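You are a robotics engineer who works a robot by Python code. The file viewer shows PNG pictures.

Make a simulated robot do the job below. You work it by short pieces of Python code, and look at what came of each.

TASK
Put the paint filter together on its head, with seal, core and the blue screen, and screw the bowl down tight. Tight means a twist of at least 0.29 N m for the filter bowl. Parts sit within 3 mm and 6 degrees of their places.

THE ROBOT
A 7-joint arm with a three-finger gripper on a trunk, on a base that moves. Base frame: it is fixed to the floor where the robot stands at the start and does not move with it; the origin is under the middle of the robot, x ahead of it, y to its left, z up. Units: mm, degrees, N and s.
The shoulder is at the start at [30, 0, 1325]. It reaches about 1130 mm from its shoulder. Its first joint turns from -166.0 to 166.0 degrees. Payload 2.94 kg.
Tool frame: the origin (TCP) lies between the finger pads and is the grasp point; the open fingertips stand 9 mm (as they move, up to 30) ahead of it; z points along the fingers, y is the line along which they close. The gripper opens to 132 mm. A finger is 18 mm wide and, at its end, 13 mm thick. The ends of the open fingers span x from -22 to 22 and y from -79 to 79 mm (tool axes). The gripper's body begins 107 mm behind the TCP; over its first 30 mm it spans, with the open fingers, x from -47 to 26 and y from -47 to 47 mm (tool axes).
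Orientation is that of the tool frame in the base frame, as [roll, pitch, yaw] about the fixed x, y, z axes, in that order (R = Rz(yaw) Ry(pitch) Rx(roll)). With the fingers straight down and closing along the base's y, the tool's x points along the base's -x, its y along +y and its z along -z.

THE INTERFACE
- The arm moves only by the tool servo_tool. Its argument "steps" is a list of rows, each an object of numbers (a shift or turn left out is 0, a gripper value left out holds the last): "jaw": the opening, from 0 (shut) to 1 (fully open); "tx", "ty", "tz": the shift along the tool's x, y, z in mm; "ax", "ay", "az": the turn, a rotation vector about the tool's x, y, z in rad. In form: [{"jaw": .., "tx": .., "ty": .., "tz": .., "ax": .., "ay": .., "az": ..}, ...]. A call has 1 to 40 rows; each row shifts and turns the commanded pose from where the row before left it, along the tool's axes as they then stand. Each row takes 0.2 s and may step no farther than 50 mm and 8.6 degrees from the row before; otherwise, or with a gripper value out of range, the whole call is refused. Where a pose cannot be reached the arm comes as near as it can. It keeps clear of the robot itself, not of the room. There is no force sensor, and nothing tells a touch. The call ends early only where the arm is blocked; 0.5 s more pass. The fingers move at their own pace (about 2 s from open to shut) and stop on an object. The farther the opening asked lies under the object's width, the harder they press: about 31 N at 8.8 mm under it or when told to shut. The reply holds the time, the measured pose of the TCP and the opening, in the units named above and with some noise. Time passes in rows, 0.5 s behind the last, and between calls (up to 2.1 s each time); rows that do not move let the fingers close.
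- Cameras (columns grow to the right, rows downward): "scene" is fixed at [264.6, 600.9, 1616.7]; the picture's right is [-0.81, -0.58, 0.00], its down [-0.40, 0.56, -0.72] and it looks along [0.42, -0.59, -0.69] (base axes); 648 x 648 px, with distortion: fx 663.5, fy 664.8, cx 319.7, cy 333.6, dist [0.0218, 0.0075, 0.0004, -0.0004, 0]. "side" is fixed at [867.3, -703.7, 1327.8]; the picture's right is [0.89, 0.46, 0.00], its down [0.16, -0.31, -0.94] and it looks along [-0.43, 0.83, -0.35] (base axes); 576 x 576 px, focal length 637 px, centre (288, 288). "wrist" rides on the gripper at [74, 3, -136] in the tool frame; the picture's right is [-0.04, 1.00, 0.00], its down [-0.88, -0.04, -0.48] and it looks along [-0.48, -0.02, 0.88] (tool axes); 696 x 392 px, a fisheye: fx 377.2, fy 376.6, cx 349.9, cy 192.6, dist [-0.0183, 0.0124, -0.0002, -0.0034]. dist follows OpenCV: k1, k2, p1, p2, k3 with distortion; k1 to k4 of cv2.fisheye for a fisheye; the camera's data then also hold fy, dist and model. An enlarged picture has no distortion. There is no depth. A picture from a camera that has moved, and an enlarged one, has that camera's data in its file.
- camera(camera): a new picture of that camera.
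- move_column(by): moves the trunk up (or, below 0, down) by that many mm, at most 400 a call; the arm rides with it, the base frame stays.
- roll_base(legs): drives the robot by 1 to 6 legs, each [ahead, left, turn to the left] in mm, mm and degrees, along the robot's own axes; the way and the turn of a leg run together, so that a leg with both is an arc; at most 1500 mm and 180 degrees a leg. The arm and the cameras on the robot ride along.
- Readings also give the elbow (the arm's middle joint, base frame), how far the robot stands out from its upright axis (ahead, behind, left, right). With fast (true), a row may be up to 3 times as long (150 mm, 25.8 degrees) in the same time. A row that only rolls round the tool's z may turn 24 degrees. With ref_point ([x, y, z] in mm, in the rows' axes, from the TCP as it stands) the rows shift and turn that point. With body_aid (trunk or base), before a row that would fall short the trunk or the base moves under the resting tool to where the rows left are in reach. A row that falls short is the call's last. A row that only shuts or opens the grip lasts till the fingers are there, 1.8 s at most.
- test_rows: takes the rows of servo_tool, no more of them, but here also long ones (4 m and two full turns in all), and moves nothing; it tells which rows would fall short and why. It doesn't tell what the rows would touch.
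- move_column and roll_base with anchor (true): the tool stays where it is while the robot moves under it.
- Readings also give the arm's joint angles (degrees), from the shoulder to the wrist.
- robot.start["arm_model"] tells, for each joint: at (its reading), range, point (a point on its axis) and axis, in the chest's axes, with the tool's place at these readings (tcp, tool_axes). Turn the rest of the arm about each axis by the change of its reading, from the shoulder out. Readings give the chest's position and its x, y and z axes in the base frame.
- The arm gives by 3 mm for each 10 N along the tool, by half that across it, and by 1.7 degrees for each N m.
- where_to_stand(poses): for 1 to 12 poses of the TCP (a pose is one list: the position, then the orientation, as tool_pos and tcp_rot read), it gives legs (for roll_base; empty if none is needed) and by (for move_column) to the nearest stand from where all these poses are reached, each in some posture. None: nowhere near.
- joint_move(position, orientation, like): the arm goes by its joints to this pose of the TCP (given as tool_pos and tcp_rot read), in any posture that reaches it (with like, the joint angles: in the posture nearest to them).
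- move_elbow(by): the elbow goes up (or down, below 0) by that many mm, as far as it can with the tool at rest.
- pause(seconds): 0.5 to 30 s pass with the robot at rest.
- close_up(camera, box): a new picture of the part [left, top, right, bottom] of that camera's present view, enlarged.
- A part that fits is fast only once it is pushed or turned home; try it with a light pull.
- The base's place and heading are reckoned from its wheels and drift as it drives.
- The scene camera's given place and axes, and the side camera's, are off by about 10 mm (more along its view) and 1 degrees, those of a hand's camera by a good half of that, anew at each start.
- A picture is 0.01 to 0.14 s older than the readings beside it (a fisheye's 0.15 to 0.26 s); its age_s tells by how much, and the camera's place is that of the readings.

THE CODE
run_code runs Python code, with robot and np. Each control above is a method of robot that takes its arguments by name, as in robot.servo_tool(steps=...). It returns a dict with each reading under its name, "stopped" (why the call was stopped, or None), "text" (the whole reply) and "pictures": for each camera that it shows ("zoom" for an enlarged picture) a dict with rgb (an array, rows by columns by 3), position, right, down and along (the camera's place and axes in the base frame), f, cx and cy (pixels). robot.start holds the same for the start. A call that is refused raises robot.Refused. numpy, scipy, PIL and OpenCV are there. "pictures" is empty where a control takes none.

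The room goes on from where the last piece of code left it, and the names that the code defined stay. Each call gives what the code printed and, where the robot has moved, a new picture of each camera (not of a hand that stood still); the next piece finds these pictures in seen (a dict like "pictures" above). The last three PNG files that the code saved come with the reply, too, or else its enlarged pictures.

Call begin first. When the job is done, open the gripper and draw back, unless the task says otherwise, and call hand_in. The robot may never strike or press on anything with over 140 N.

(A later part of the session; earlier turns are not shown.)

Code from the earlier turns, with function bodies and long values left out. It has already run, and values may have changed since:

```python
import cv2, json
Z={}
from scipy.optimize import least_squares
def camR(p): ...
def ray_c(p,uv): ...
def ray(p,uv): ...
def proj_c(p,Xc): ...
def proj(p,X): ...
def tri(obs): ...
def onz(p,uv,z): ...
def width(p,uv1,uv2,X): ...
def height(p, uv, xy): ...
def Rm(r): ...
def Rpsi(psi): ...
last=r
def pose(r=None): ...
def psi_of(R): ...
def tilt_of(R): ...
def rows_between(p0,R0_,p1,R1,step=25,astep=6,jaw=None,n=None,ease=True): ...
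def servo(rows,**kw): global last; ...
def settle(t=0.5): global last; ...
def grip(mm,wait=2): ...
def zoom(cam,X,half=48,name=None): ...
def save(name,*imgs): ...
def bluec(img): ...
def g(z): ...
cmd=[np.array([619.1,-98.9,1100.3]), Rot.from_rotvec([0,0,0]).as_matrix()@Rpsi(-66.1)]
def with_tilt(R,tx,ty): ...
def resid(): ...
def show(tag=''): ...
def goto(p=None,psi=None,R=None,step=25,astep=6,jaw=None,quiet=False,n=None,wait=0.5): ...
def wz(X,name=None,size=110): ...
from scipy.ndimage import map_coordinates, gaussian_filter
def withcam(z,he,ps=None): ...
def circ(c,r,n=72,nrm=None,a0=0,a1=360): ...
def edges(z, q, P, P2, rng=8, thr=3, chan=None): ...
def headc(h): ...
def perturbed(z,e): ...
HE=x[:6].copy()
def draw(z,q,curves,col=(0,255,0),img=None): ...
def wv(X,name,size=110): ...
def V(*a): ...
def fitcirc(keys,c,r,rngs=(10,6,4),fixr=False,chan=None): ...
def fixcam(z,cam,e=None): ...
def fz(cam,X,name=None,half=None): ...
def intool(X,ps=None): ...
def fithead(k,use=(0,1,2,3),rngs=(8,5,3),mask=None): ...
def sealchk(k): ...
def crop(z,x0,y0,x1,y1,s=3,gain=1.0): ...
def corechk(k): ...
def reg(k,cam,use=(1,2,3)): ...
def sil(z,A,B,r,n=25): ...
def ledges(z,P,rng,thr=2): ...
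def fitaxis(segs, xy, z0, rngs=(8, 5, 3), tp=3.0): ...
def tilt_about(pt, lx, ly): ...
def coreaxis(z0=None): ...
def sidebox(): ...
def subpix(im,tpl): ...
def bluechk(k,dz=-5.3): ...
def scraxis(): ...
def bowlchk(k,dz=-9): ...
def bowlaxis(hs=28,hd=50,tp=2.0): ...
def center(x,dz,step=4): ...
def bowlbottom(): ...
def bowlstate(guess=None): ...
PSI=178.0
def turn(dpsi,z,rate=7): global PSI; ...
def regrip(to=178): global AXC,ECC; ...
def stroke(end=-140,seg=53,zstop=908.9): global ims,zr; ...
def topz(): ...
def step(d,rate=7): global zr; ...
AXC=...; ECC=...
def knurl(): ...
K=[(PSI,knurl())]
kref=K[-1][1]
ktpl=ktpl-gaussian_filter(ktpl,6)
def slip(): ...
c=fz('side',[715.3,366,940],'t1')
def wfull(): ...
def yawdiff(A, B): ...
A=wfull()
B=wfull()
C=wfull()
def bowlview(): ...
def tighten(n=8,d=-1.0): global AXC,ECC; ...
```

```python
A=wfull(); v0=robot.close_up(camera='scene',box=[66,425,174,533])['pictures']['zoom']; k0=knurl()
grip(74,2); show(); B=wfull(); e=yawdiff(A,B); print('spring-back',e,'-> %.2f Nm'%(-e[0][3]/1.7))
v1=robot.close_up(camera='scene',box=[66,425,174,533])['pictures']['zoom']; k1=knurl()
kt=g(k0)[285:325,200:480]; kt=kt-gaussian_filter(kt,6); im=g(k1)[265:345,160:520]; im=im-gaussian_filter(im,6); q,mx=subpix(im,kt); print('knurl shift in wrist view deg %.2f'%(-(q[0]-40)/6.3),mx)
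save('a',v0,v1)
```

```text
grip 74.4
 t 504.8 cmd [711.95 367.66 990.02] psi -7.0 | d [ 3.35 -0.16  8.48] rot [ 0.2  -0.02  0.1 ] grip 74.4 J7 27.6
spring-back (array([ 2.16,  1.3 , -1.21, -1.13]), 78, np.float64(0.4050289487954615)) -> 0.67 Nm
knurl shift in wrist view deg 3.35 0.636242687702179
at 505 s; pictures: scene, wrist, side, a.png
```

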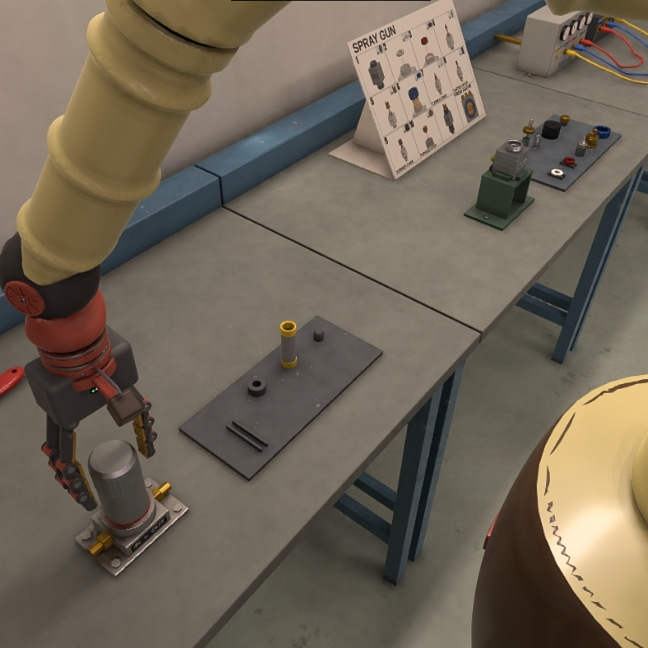

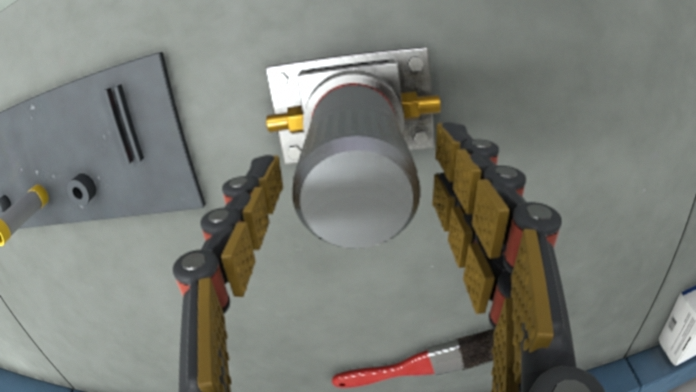

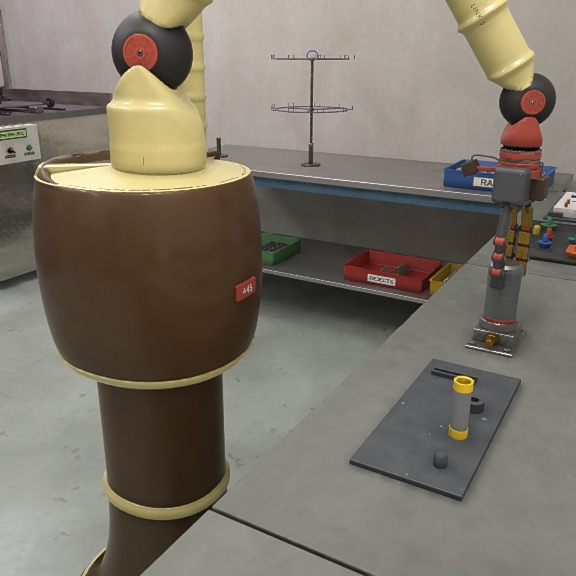

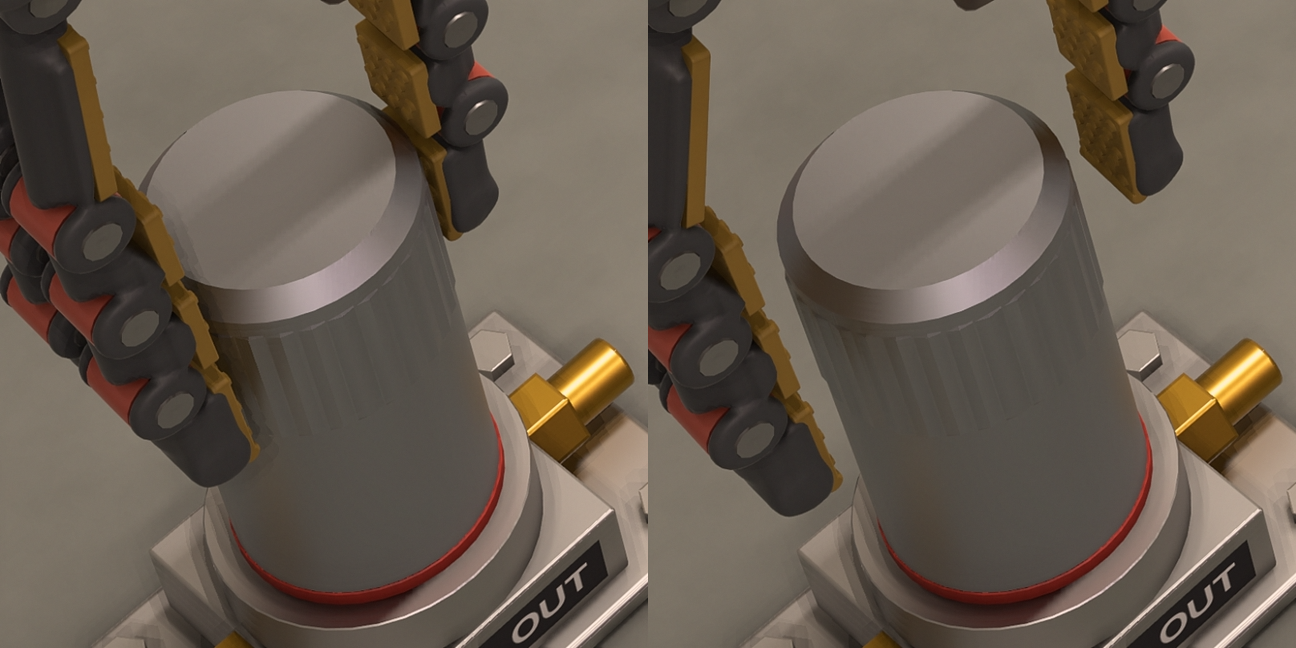

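```python
def hp(a): return a-gaussian_filter(a,5)
q,mx=subpix(hp(g(v1)[300:410,290:420]),hp(g(v0)[315:395,305:405])); print('knurl shift on release, px',q-15,mx)
goto(cmd[0]+[0,0,110],step=12)
goto([640,300,1130],0,step=20,jaw=1.0)
settle(3)
v2=robot.close_up(camera='scene',box=[66,425,174,533])['pictures']['zoom']
q,mx=subpix(hp(g(v2)[300:410,290:420]),hp(g(v1)[315:395,305:405])); print('knurl shift after drawing back, px',q-15,mx)
c=fz('side',[715.3,366,945],'t1'); zr=908; print('top',topz())
t2=robot.close_up(camera='scene',box=[200,280,380,460])['pictures']['zoom']
save('a',v2,c); save('b',Z['sc_tray'],t2)
```

```text
knurl shift on release, px [-0.05  0.32] 0.6486190557479858
 t 508.3 cmd [ 711.95  367.66 1100.02] psi -7.0 | d [ 3.85 -1.46  7.48] rot [ 0.2  -0.02  0.1 ] grip 74.4 J7 27.6
 t 511.0 cmd [ 640.  300. 1130.] psi -0.0 | d [ 3.4 -2.1  8.2] rot [0.2 0.  0.4] grip 132.0 J7 16.0
knurl shift after drawing back, px [0.05 0.09] 0.6982496976852417
top 1005.481885121421
at 514 s; pictures: scene, wrist, side, a.png, b.png
```

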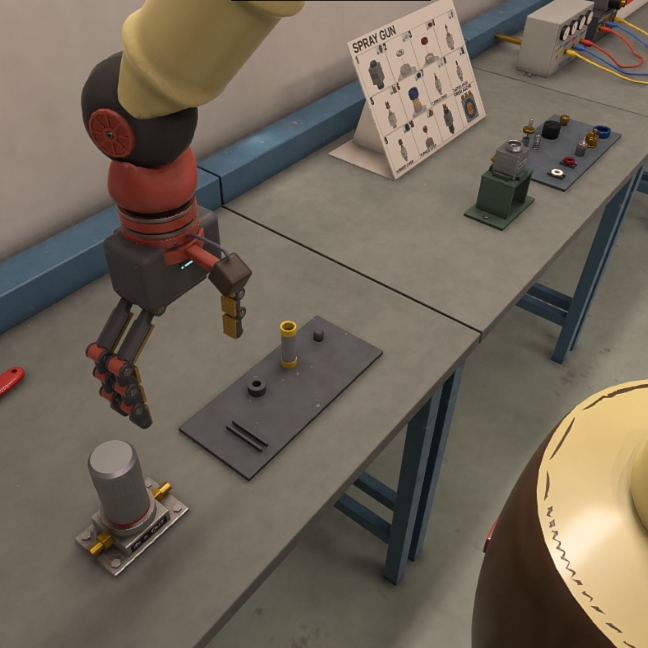

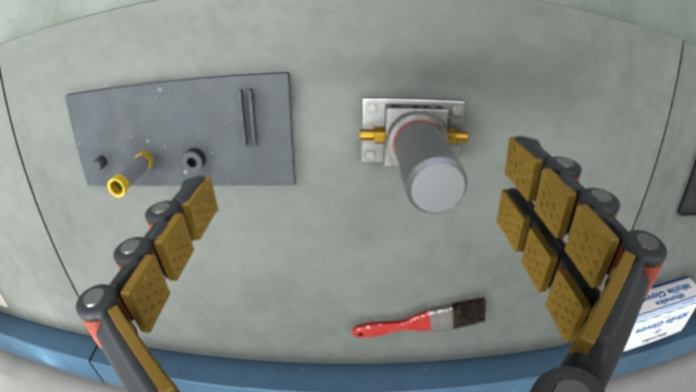

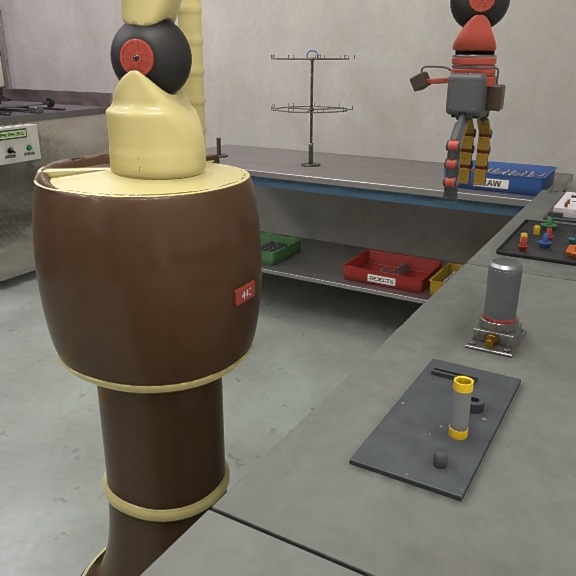

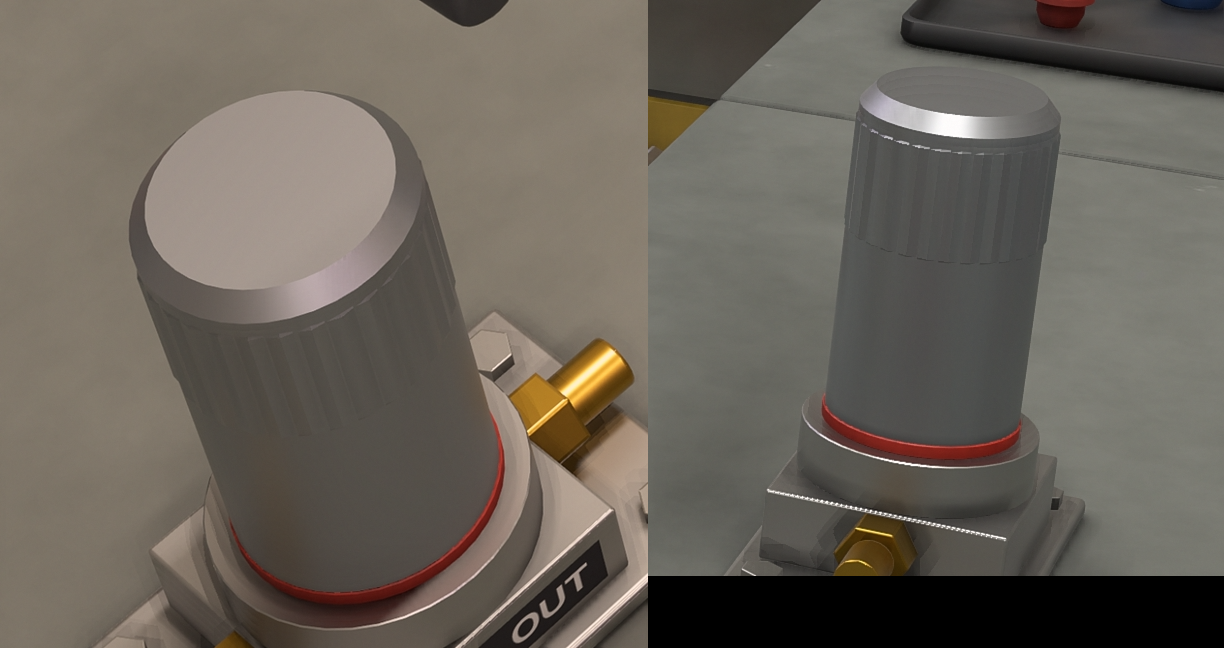

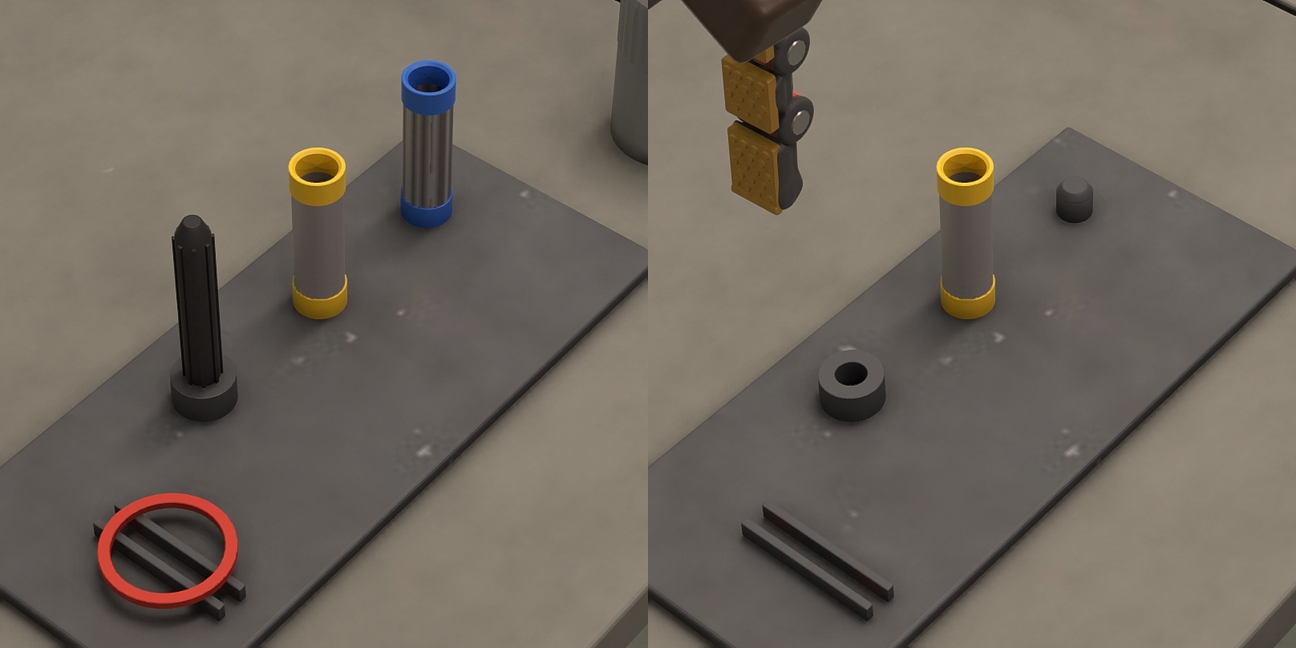

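Request:
hand_in()

```text
Handed in.
```

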